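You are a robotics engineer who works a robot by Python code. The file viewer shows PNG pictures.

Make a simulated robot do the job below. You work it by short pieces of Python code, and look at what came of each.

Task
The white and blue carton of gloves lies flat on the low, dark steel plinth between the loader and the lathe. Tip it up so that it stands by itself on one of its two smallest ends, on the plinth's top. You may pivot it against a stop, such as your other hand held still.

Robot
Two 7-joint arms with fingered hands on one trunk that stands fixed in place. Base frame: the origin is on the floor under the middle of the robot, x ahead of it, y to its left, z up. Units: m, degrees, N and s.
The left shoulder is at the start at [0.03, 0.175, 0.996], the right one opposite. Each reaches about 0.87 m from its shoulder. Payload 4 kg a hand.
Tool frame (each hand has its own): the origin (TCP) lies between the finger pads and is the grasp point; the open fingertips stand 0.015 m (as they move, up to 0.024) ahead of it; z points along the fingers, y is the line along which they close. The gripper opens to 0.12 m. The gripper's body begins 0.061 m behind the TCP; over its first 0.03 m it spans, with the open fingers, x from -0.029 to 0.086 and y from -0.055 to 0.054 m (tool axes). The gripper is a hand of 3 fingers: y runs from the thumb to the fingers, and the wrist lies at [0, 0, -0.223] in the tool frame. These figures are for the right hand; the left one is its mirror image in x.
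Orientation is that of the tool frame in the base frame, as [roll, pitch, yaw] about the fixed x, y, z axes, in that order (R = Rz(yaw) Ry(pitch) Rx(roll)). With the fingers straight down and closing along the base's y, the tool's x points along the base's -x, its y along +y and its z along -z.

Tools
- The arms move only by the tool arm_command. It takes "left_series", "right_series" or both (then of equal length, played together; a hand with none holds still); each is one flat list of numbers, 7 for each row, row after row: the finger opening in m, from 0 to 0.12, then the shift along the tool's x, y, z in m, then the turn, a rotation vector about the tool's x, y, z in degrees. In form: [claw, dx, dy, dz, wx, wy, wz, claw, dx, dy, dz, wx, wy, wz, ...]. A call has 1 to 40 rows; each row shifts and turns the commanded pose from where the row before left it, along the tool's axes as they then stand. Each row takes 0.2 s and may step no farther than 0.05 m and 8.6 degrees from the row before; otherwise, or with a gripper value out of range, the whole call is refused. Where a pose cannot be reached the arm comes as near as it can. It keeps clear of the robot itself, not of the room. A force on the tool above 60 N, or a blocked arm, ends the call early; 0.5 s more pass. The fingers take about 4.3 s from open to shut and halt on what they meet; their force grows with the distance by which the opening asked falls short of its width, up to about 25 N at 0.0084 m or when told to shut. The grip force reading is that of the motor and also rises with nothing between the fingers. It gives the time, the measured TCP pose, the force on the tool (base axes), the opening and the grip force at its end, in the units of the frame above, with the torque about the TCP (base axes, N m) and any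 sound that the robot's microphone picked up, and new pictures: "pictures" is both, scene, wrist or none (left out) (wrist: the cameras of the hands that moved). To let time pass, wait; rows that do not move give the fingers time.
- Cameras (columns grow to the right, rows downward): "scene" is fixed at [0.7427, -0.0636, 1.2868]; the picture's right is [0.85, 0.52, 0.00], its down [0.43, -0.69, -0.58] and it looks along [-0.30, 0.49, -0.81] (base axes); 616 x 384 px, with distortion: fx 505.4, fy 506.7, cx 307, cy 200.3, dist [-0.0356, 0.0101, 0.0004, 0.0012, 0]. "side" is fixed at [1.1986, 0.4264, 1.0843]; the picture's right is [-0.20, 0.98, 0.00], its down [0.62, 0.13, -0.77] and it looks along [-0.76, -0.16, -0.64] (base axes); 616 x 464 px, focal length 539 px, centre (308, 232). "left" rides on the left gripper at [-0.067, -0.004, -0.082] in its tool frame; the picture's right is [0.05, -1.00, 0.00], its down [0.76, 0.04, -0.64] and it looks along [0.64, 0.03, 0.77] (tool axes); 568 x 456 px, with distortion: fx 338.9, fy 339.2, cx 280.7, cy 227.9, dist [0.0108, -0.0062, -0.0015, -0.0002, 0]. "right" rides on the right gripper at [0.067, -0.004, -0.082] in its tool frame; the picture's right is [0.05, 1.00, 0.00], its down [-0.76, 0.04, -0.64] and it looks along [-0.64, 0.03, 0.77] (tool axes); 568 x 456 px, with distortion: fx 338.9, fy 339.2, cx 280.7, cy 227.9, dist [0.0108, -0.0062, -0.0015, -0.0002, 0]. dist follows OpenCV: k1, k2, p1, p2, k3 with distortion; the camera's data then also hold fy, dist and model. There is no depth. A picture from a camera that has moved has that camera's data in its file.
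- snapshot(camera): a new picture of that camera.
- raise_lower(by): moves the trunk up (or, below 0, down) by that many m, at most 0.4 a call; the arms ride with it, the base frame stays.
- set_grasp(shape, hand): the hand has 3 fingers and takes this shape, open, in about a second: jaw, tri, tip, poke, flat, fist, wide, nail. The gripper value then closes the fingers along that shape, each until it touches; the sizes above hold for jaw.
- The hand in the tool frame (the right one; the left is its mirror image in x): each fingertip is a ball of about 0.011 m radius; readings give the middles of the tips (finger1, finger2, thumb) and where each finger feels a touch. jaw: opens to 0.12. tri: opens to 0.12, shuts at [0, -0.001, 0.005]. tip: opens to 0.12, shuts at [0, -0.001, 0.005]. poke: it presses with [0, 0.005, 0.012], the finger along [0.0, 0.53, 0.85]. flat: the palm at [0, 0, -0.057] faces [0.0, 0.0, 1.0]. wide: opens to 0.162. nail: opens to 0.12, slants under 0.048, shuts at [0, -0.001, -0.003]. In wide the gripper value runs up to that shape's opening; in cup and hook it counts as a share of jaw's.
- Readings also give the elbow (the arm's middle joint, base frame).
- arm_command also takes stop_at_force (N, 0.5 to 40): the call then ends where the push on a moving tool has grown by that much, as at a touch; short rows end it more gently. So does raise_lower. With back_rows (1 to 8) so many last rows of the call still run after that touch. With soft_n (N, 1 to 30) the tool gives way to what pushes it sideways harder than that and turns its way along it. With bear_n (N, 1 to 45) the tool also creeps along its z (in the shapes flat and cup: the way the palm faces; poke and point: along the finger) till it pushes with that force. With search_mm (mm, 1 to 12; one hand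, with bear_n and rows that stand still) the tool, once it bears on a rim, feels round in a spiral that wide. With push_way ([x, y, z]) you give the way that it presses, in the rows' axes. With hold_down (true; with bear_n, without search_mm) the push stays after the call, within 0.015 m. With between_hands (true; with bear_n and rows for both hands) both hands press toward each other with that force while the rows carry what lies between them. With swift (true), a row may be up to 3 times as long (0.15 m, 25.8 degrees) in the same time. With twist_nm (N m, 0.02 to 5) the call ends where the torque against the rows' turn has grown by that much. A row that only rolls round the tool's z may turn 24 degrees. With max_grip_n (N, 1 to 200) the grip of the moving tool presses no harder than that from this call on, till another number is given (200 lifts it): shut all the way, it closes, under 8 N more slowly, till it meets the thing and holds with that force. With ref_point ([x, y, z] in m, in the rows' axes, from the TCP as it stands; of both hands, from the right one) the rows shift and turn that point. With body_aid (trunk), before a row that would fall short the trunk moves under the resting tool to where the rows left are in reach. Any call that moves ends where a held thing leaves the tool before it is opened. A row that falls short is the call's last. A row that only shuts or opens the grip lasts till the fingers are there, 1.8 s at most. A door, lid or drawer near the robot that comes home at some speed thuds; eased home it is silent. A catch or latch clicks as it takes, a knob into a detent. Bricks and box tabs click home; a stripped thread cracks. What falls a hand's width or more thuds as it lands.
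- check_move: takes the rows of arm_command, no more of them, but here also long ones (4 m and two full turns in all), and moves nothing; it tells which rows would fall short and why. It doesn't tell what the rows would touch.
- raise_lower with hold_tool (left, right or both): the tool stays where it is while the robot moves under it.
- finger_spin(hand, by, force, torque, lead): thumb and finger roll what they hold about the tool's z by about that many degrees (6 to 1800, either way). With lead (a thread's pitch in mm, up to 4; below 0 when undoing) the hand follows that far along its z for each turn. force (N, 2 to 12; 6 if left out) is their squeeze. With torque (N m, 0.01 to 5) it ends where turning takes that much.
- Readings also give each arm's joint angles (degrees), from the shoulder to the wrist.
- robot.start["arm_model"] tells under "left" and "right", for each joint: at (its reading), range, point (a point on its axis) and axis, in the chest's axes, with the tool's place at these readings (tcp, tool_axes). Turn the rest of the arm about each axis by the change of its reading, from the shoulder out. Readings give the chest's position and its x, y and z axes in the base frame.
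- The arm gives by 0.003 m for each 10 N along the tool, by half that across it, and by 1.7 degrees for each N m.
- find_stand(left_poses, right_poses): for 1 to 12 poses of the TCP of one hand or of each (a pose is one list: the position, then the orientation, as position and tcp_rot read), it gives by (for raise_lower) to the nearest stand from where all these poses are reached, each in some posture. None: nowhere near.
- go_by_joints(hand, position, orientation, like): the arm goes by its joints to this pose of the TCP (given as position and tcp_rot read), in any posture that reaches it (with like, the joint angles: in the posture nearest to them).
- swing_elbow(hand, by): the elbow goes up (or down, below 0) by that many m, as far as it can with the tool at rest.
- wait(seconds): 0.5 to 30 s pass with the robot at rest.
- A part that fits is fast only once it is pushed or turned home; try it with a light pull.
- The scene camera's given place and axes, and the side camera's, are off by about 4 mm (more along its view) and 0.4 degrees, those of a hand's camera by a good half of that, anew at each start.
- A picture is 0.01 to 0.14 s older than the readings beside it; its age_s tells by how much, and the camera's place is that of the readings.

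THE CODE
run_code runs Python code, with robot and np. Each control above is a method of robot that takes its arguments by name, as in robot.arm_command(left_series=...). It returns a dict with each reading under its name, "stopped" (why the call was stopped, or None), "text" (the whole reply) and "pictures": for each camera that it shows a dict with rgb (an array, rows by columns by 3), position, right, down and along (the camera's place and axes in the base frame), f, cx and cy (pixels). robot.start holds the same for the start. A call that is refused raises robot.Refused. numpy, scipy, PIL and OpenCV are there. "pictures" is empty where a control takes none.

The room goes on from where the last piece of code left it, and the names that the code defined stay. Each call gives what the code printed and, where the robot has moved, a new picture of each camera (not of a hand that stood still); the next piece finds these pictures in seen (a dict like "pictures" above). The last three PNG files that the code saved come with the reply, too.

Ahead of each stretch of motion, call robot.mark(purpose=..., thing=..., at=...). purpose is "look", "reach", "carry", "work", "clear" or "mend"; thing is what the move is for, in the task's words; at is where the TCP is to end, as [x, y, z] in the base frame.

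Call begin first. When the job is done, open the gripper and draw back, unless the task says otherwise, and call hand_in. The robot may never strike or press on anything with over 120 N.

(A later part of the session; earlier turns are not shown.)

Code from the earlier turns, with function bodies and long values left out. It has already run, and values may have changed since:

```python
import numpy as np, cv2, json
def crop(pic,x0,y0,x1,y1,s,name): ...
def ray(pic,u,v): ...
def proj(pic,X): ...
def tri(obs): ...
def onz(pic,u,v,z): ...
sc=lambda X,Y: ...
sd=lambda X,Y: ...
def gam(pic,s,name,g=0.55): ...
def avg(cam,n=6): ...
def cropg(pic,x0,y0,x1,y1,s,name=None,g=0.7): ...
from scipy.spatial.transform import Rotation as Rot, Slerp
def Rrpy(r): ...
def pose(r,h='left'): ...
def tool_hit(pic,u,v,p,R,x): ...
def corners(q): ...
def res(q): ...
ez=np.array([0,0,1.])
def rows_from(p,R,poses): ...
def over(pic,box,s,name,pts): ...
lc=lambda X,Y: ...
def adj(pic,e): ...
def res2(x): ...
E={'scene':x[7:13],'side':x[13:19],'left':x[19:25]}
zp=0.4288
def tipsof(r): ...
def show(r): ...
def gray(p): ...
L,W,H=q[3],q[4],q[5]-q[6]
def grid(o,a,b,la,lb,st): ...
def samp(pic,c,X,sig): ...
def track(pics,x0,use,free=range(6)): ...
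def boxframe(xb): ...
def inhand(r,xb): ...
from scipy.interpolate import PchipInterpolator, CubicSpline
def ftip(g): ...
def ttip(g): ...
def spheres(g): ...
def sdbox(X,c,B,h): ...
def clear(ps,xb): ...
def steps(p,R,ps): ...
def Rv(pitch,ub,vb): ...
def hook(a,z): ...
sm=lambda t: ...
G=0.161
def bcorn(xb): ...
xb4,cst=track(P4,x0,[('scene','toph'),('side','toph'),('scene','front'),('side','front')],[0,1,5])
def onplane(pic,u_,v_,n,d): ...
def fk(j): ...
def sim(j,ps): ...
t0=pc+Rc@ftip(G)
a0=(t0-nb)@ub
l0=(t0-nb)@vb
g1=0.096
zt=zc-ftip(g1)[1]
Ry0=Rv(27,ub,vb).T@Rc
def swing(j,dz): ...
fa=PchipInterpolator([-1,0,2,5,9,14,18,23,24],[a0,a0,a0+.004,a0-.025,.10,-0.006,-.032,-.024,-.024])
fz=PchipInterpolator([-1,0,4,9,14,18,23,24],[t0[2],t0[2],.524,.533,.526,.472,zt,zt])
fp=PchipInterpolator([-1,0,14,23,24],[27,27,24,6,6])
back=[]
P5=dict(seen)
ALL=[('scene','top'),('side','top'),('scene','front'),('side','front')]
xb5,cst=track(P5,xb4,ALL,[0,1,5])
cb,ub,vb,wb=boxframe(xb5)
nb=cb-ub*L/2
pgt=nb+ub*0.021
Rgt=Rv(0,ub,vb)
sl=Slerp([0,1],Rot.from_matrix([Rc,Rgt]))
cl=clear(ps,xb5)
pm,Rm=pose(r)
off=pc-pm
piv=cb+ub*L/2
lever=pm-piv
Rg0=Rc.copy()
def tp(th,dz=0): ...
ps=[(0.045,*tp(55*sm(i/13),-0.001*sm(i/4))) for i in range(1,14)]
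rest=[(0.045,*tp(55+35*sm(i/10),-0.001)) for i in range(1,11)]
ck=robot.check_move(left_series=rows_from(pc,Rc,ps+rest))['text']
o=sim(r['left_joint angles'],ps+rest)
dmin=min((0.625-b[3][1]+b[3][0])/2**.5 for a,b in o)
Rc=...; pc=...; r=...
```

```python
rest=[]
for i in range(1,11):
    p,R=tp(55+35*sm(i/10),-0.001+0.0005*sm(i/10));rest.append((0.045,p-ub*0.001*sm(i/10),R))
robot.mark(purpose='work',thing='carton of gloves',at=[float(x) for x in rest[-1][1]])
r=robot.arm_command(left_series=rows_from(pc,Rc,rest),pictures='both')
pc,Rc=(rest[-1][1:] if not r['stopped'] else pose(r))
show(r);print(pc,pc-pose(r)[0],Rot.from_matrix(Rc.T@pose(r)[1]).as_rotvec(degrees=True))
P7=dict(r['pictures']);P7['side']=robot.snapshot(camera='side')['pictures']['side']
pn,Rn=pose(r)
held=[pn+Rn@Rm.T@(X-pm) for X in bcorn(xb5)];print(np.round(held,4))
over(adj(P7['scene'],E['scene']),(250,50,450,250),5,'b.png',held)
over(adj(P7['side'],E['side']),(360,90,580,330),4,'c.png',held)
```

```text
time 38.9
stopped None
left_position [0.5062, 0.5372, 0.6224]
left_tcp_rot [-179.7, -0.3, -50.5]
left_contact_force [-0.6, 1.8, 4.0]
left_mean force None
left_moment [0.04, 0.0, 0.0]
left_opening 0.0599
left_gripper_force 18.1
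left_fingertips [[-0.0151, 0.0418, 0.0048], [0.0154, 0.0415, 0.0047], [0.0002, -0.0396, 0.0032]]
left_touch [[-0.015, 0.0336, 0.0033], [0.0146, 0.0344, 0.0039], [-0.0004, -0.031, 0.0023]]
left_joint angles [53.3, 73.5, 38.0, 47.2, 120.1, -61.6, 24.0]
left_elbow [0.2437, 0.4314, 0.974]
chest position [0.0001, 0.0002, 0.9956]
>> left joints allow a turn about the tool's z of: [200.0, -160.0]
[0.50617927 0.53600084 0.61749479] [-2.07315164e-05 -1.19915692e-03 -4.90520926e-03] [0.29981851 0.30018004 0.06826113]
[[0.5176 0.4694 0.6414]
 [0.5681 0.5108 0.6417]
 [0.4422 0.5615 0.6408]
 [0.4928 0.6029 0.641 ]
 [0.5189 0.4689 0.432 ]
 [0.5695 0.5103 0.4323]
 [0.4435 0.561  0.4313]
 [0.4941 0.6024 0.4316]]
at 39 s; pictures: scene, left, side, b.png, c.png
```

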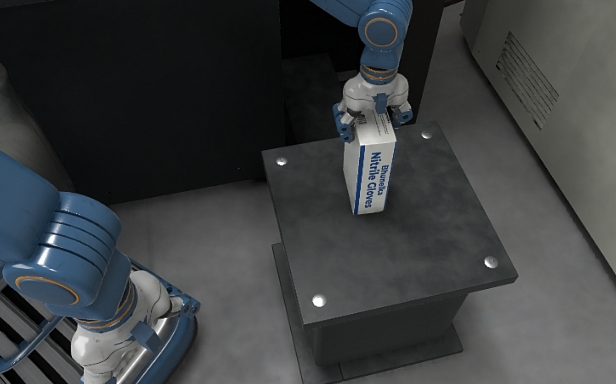

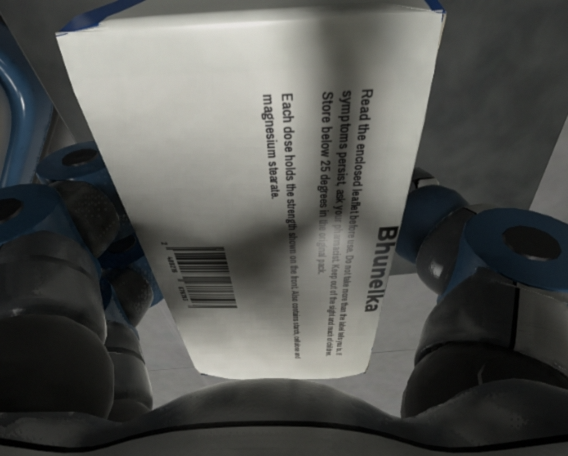

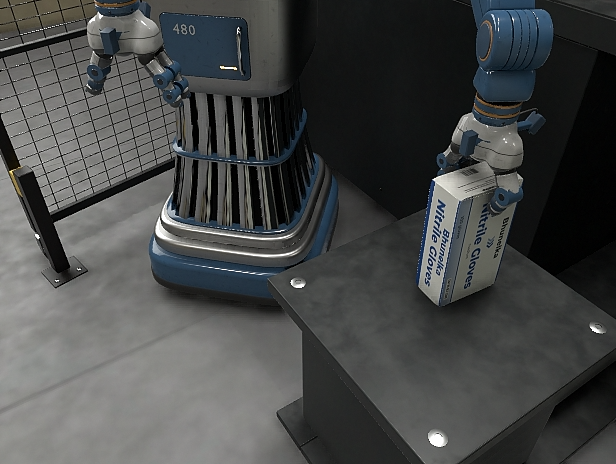

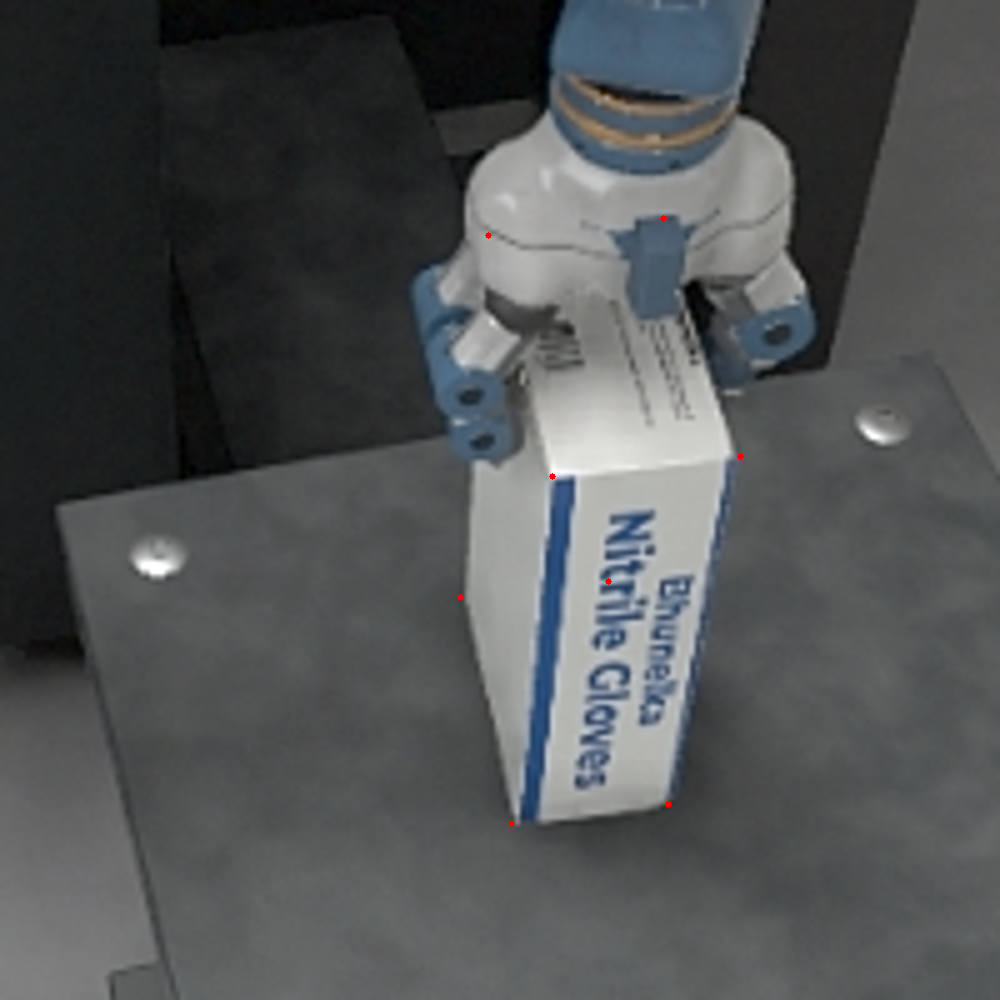

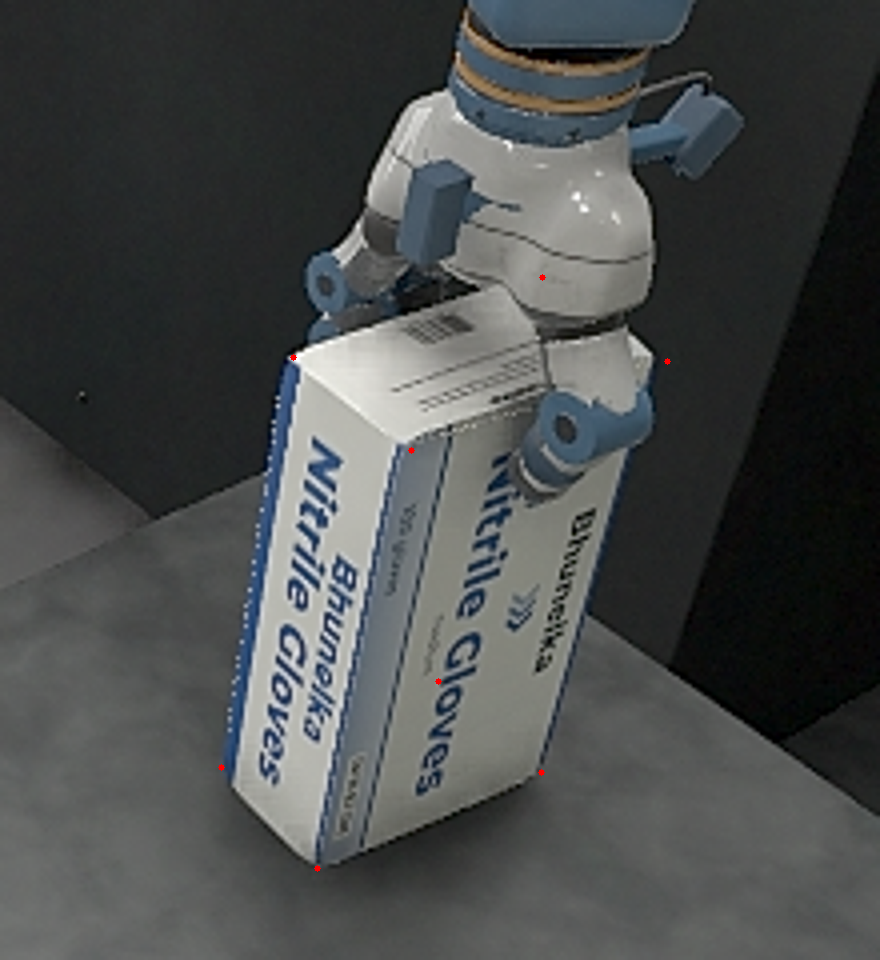

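```python
ps=[(0.075,pc+ez*0.002,Rc),(0.10,pc+ez*0.002,Rc),(0.10,pc+ez*0.002,Rc)]
N=11
for i in range(1,N+1):
    ps.append((0.10+0.015*min(1,i/4),pc+ez*(0.002+0.14*sm(i/N))-ub*0.11*sm((i-5)/6),Rc))
ck=robot.check_move(left_series=rows_from(pc,Rc,ps))['text'];print(ck,steps(pc,Rc,ps))
print(sim(r['left_joint angles'],ps)[-1][1][3])
if ck.startswith('every row'):
    robot.mark(purpose='clear',thing='carton of gloves',at=[float(x) for x in ps[-1][1]])
    r=robot.arm_command(left_series=rows_from(pc,Rc,ps[:3]));pc=ps[2][1];show(r)
    if r['left_opening']>0.088 and not r['stopped']:
        r=robot.arm_command(left_series=rows_from(pc,Rc,ps[3:]));pc=ps[-1][1];show(r)
        r=robot.wait(seconds=1.5);print(r['text'])
P8={c:robot.snapshot(camera=c)['pictures'][c] for c in ['scene','side']}
over(adj(P8['scene'],E['scene']),(250,50,450,250),4,'b.png',held)
over(adj(P8['side'],E['side']),(360,90,580,330),4,'c.png',held)
```

```text
every row is in reach
left fingertips at the last pose, as now bent (base frame): [[0.378, 0.45, 0.756], [0.397, 0.427, 0.756], [0.451, 0.491, 0.758]] (np.float64(0.0312), np.float64(0.0))
[0.156045   0.44910493 1.14014123]
time 40.5
stopped None
left_position [0.5046, 0.5358, 0.6198]
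left_tcp_rot [-179.8, -0.1, -50.4]
left_contact_force [-0.2, 0.0, 0.4]
left_mean force [0.1, -0.37, 0.09]
left_moment [0.04, 0.0, -0.03]
left_opening 0.1012
left_gripper_force 0.0
left_fingertips [[-0.015, 0.0595, 0.0053], [0.014, 0.0599, 0.0048], [-0.0002, -0.0628, 0.0033]]
left_touch None
left_joint angles [53.4, 73.5, 38.1, 47.7, 119.7, -61.6, 24.4]
left_elbow [0.2437, 0.4314, 0.974]
chest position [0.0003, 0.0003, 0.9956]
>> left joints allow a turn about the tool's z of: [200.0, -160.0]
time 43.2
stopped None
left_position [0.4181, 0.4659, 0.7607]
left_tcp_rot [-179.7, -0.1, -50.4]
left_contact_force [-0.2, 0.1, 0.0]
left_mean force None
left_moment [-0.05, 0.0, -0.01]
left_opening 0.115
left_gripper_force 0.0
left_fingertips [[-0.0146, 0.0679, 0.0055], [0.0147, 0.0682, 0.0047], [-0.0002, -0.0702, 0.0031]]
left_touch None
left_joint angles [65.0, 41.2, 42.8, 95.3, 123.2, -55.0, 42.6]
left_elbow [0.1548, 0.447, 1.1415]
chest position [0.0003, 0.0002, 0.9956]
>> left joints allow a turn about the tool's z of: [220.0, -150.0]
time: 44.7
left_position: [0.4183, 0.4661, 0.7606]
left_tcp_rot: [-179.8, -0.1, -50.4]
left_contact_force: [0.0, -0.9, 0.7]
left_mean force: [0.03, -0.19, 0.15]
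left_moment: [-0.01, 0.02, 0.01]
left_opening: 0.115
left_gripper_force: 0.1
left_shape: wide
left_fingertips: [[-0.0146, 0.0679, 0.0055], [0.0147, 0.0682, 0.0047], [-0.0002, -0.0702, 0.0031]]
left_joint angles: [64.9, 41.3, 42.8, 95.2, 123.3, -55.1, 42.5]
left_elbow: [0.1557, 0.4493, 1.1445]
right_position: [0.4772, 0.0014, 0.7197]
right_tcp_rot: [180.0, 0.0, -180.0]
right_contact_force: [0.2, 0.8, -0.1]
right_mean force: [0.07, -0.23, -0.05]
right_moment: [0.02, 0.0, 0.03]
right_opening: 0.1202
right_gripper_force: 0.0
right_shape: jaw
right_fingertips: [[0.015, 0.0709, 0.0052], [-0.0145, 0.0703, 0.005], [-0.0001, -0.071, 0.0026]]
right_joint angles: [-31.7, 59.7, -18.5, 95.5, -5.0, 33.8, -64.6]
right_elbow: [0.2966, -0.083, 1.177]
trunk travel left (down, up): [-0.057, 0.483]
chest position: [0.0003, 0.0003, 0.9956]
chest axes: [[1.0, 0.0, -0.0004], [0.0, 1.0, -0.0001], [0.0004, 0.0001, 1.0]]
at 45 s; pictures: scene, left, side, b.png, c.png
```

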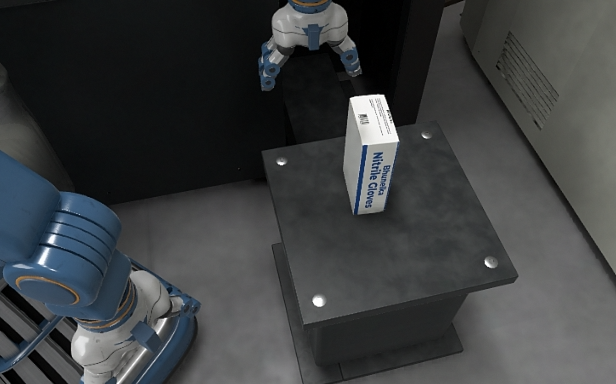

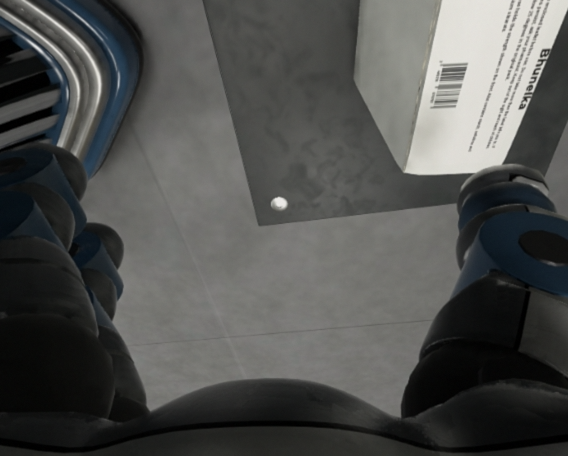

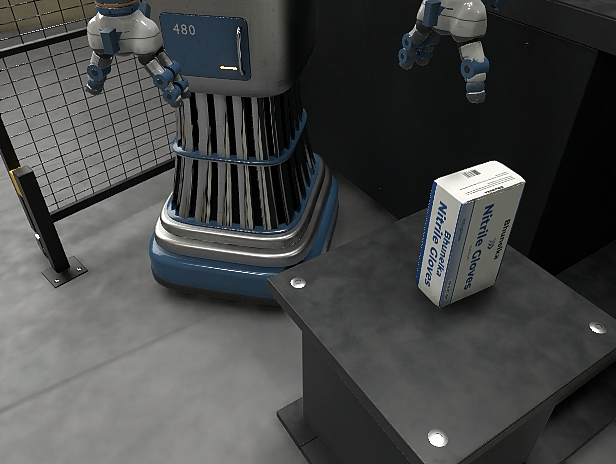

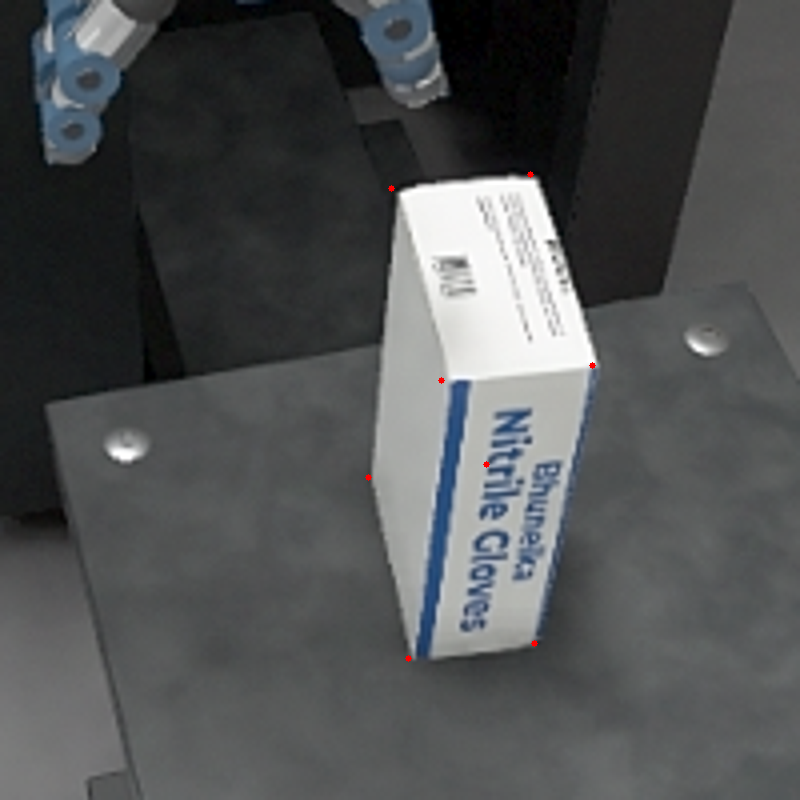

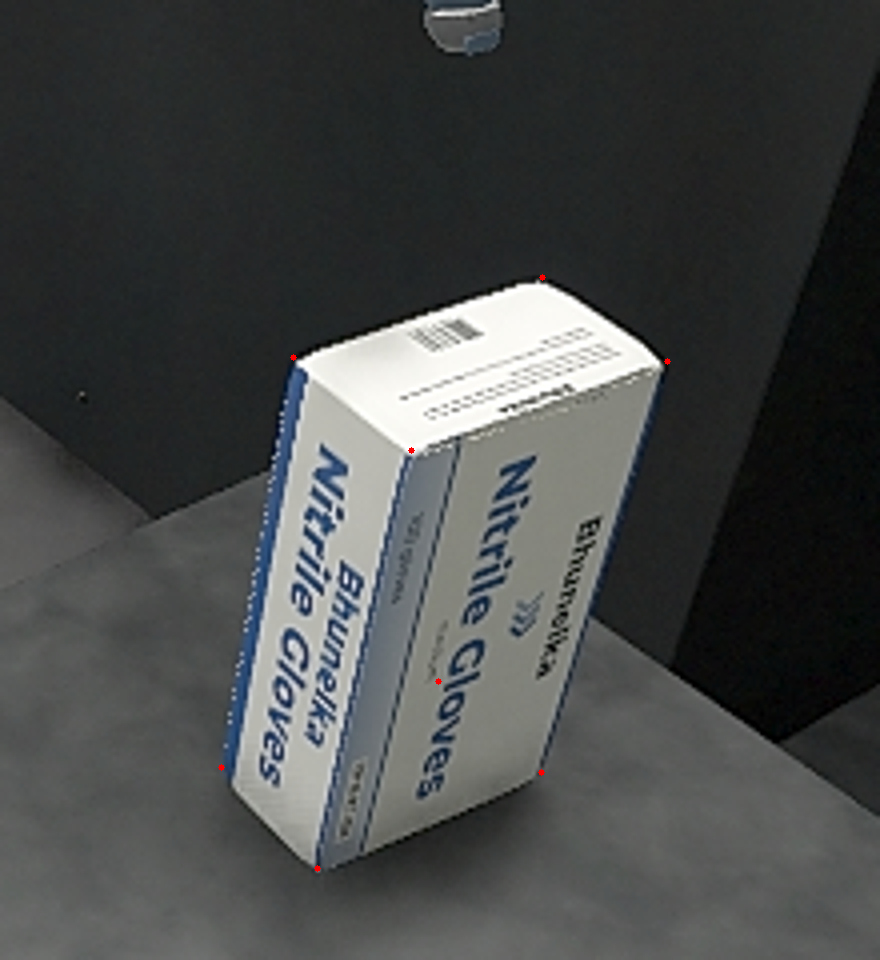

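Request:
hand_in()

```text
Handed in.
```

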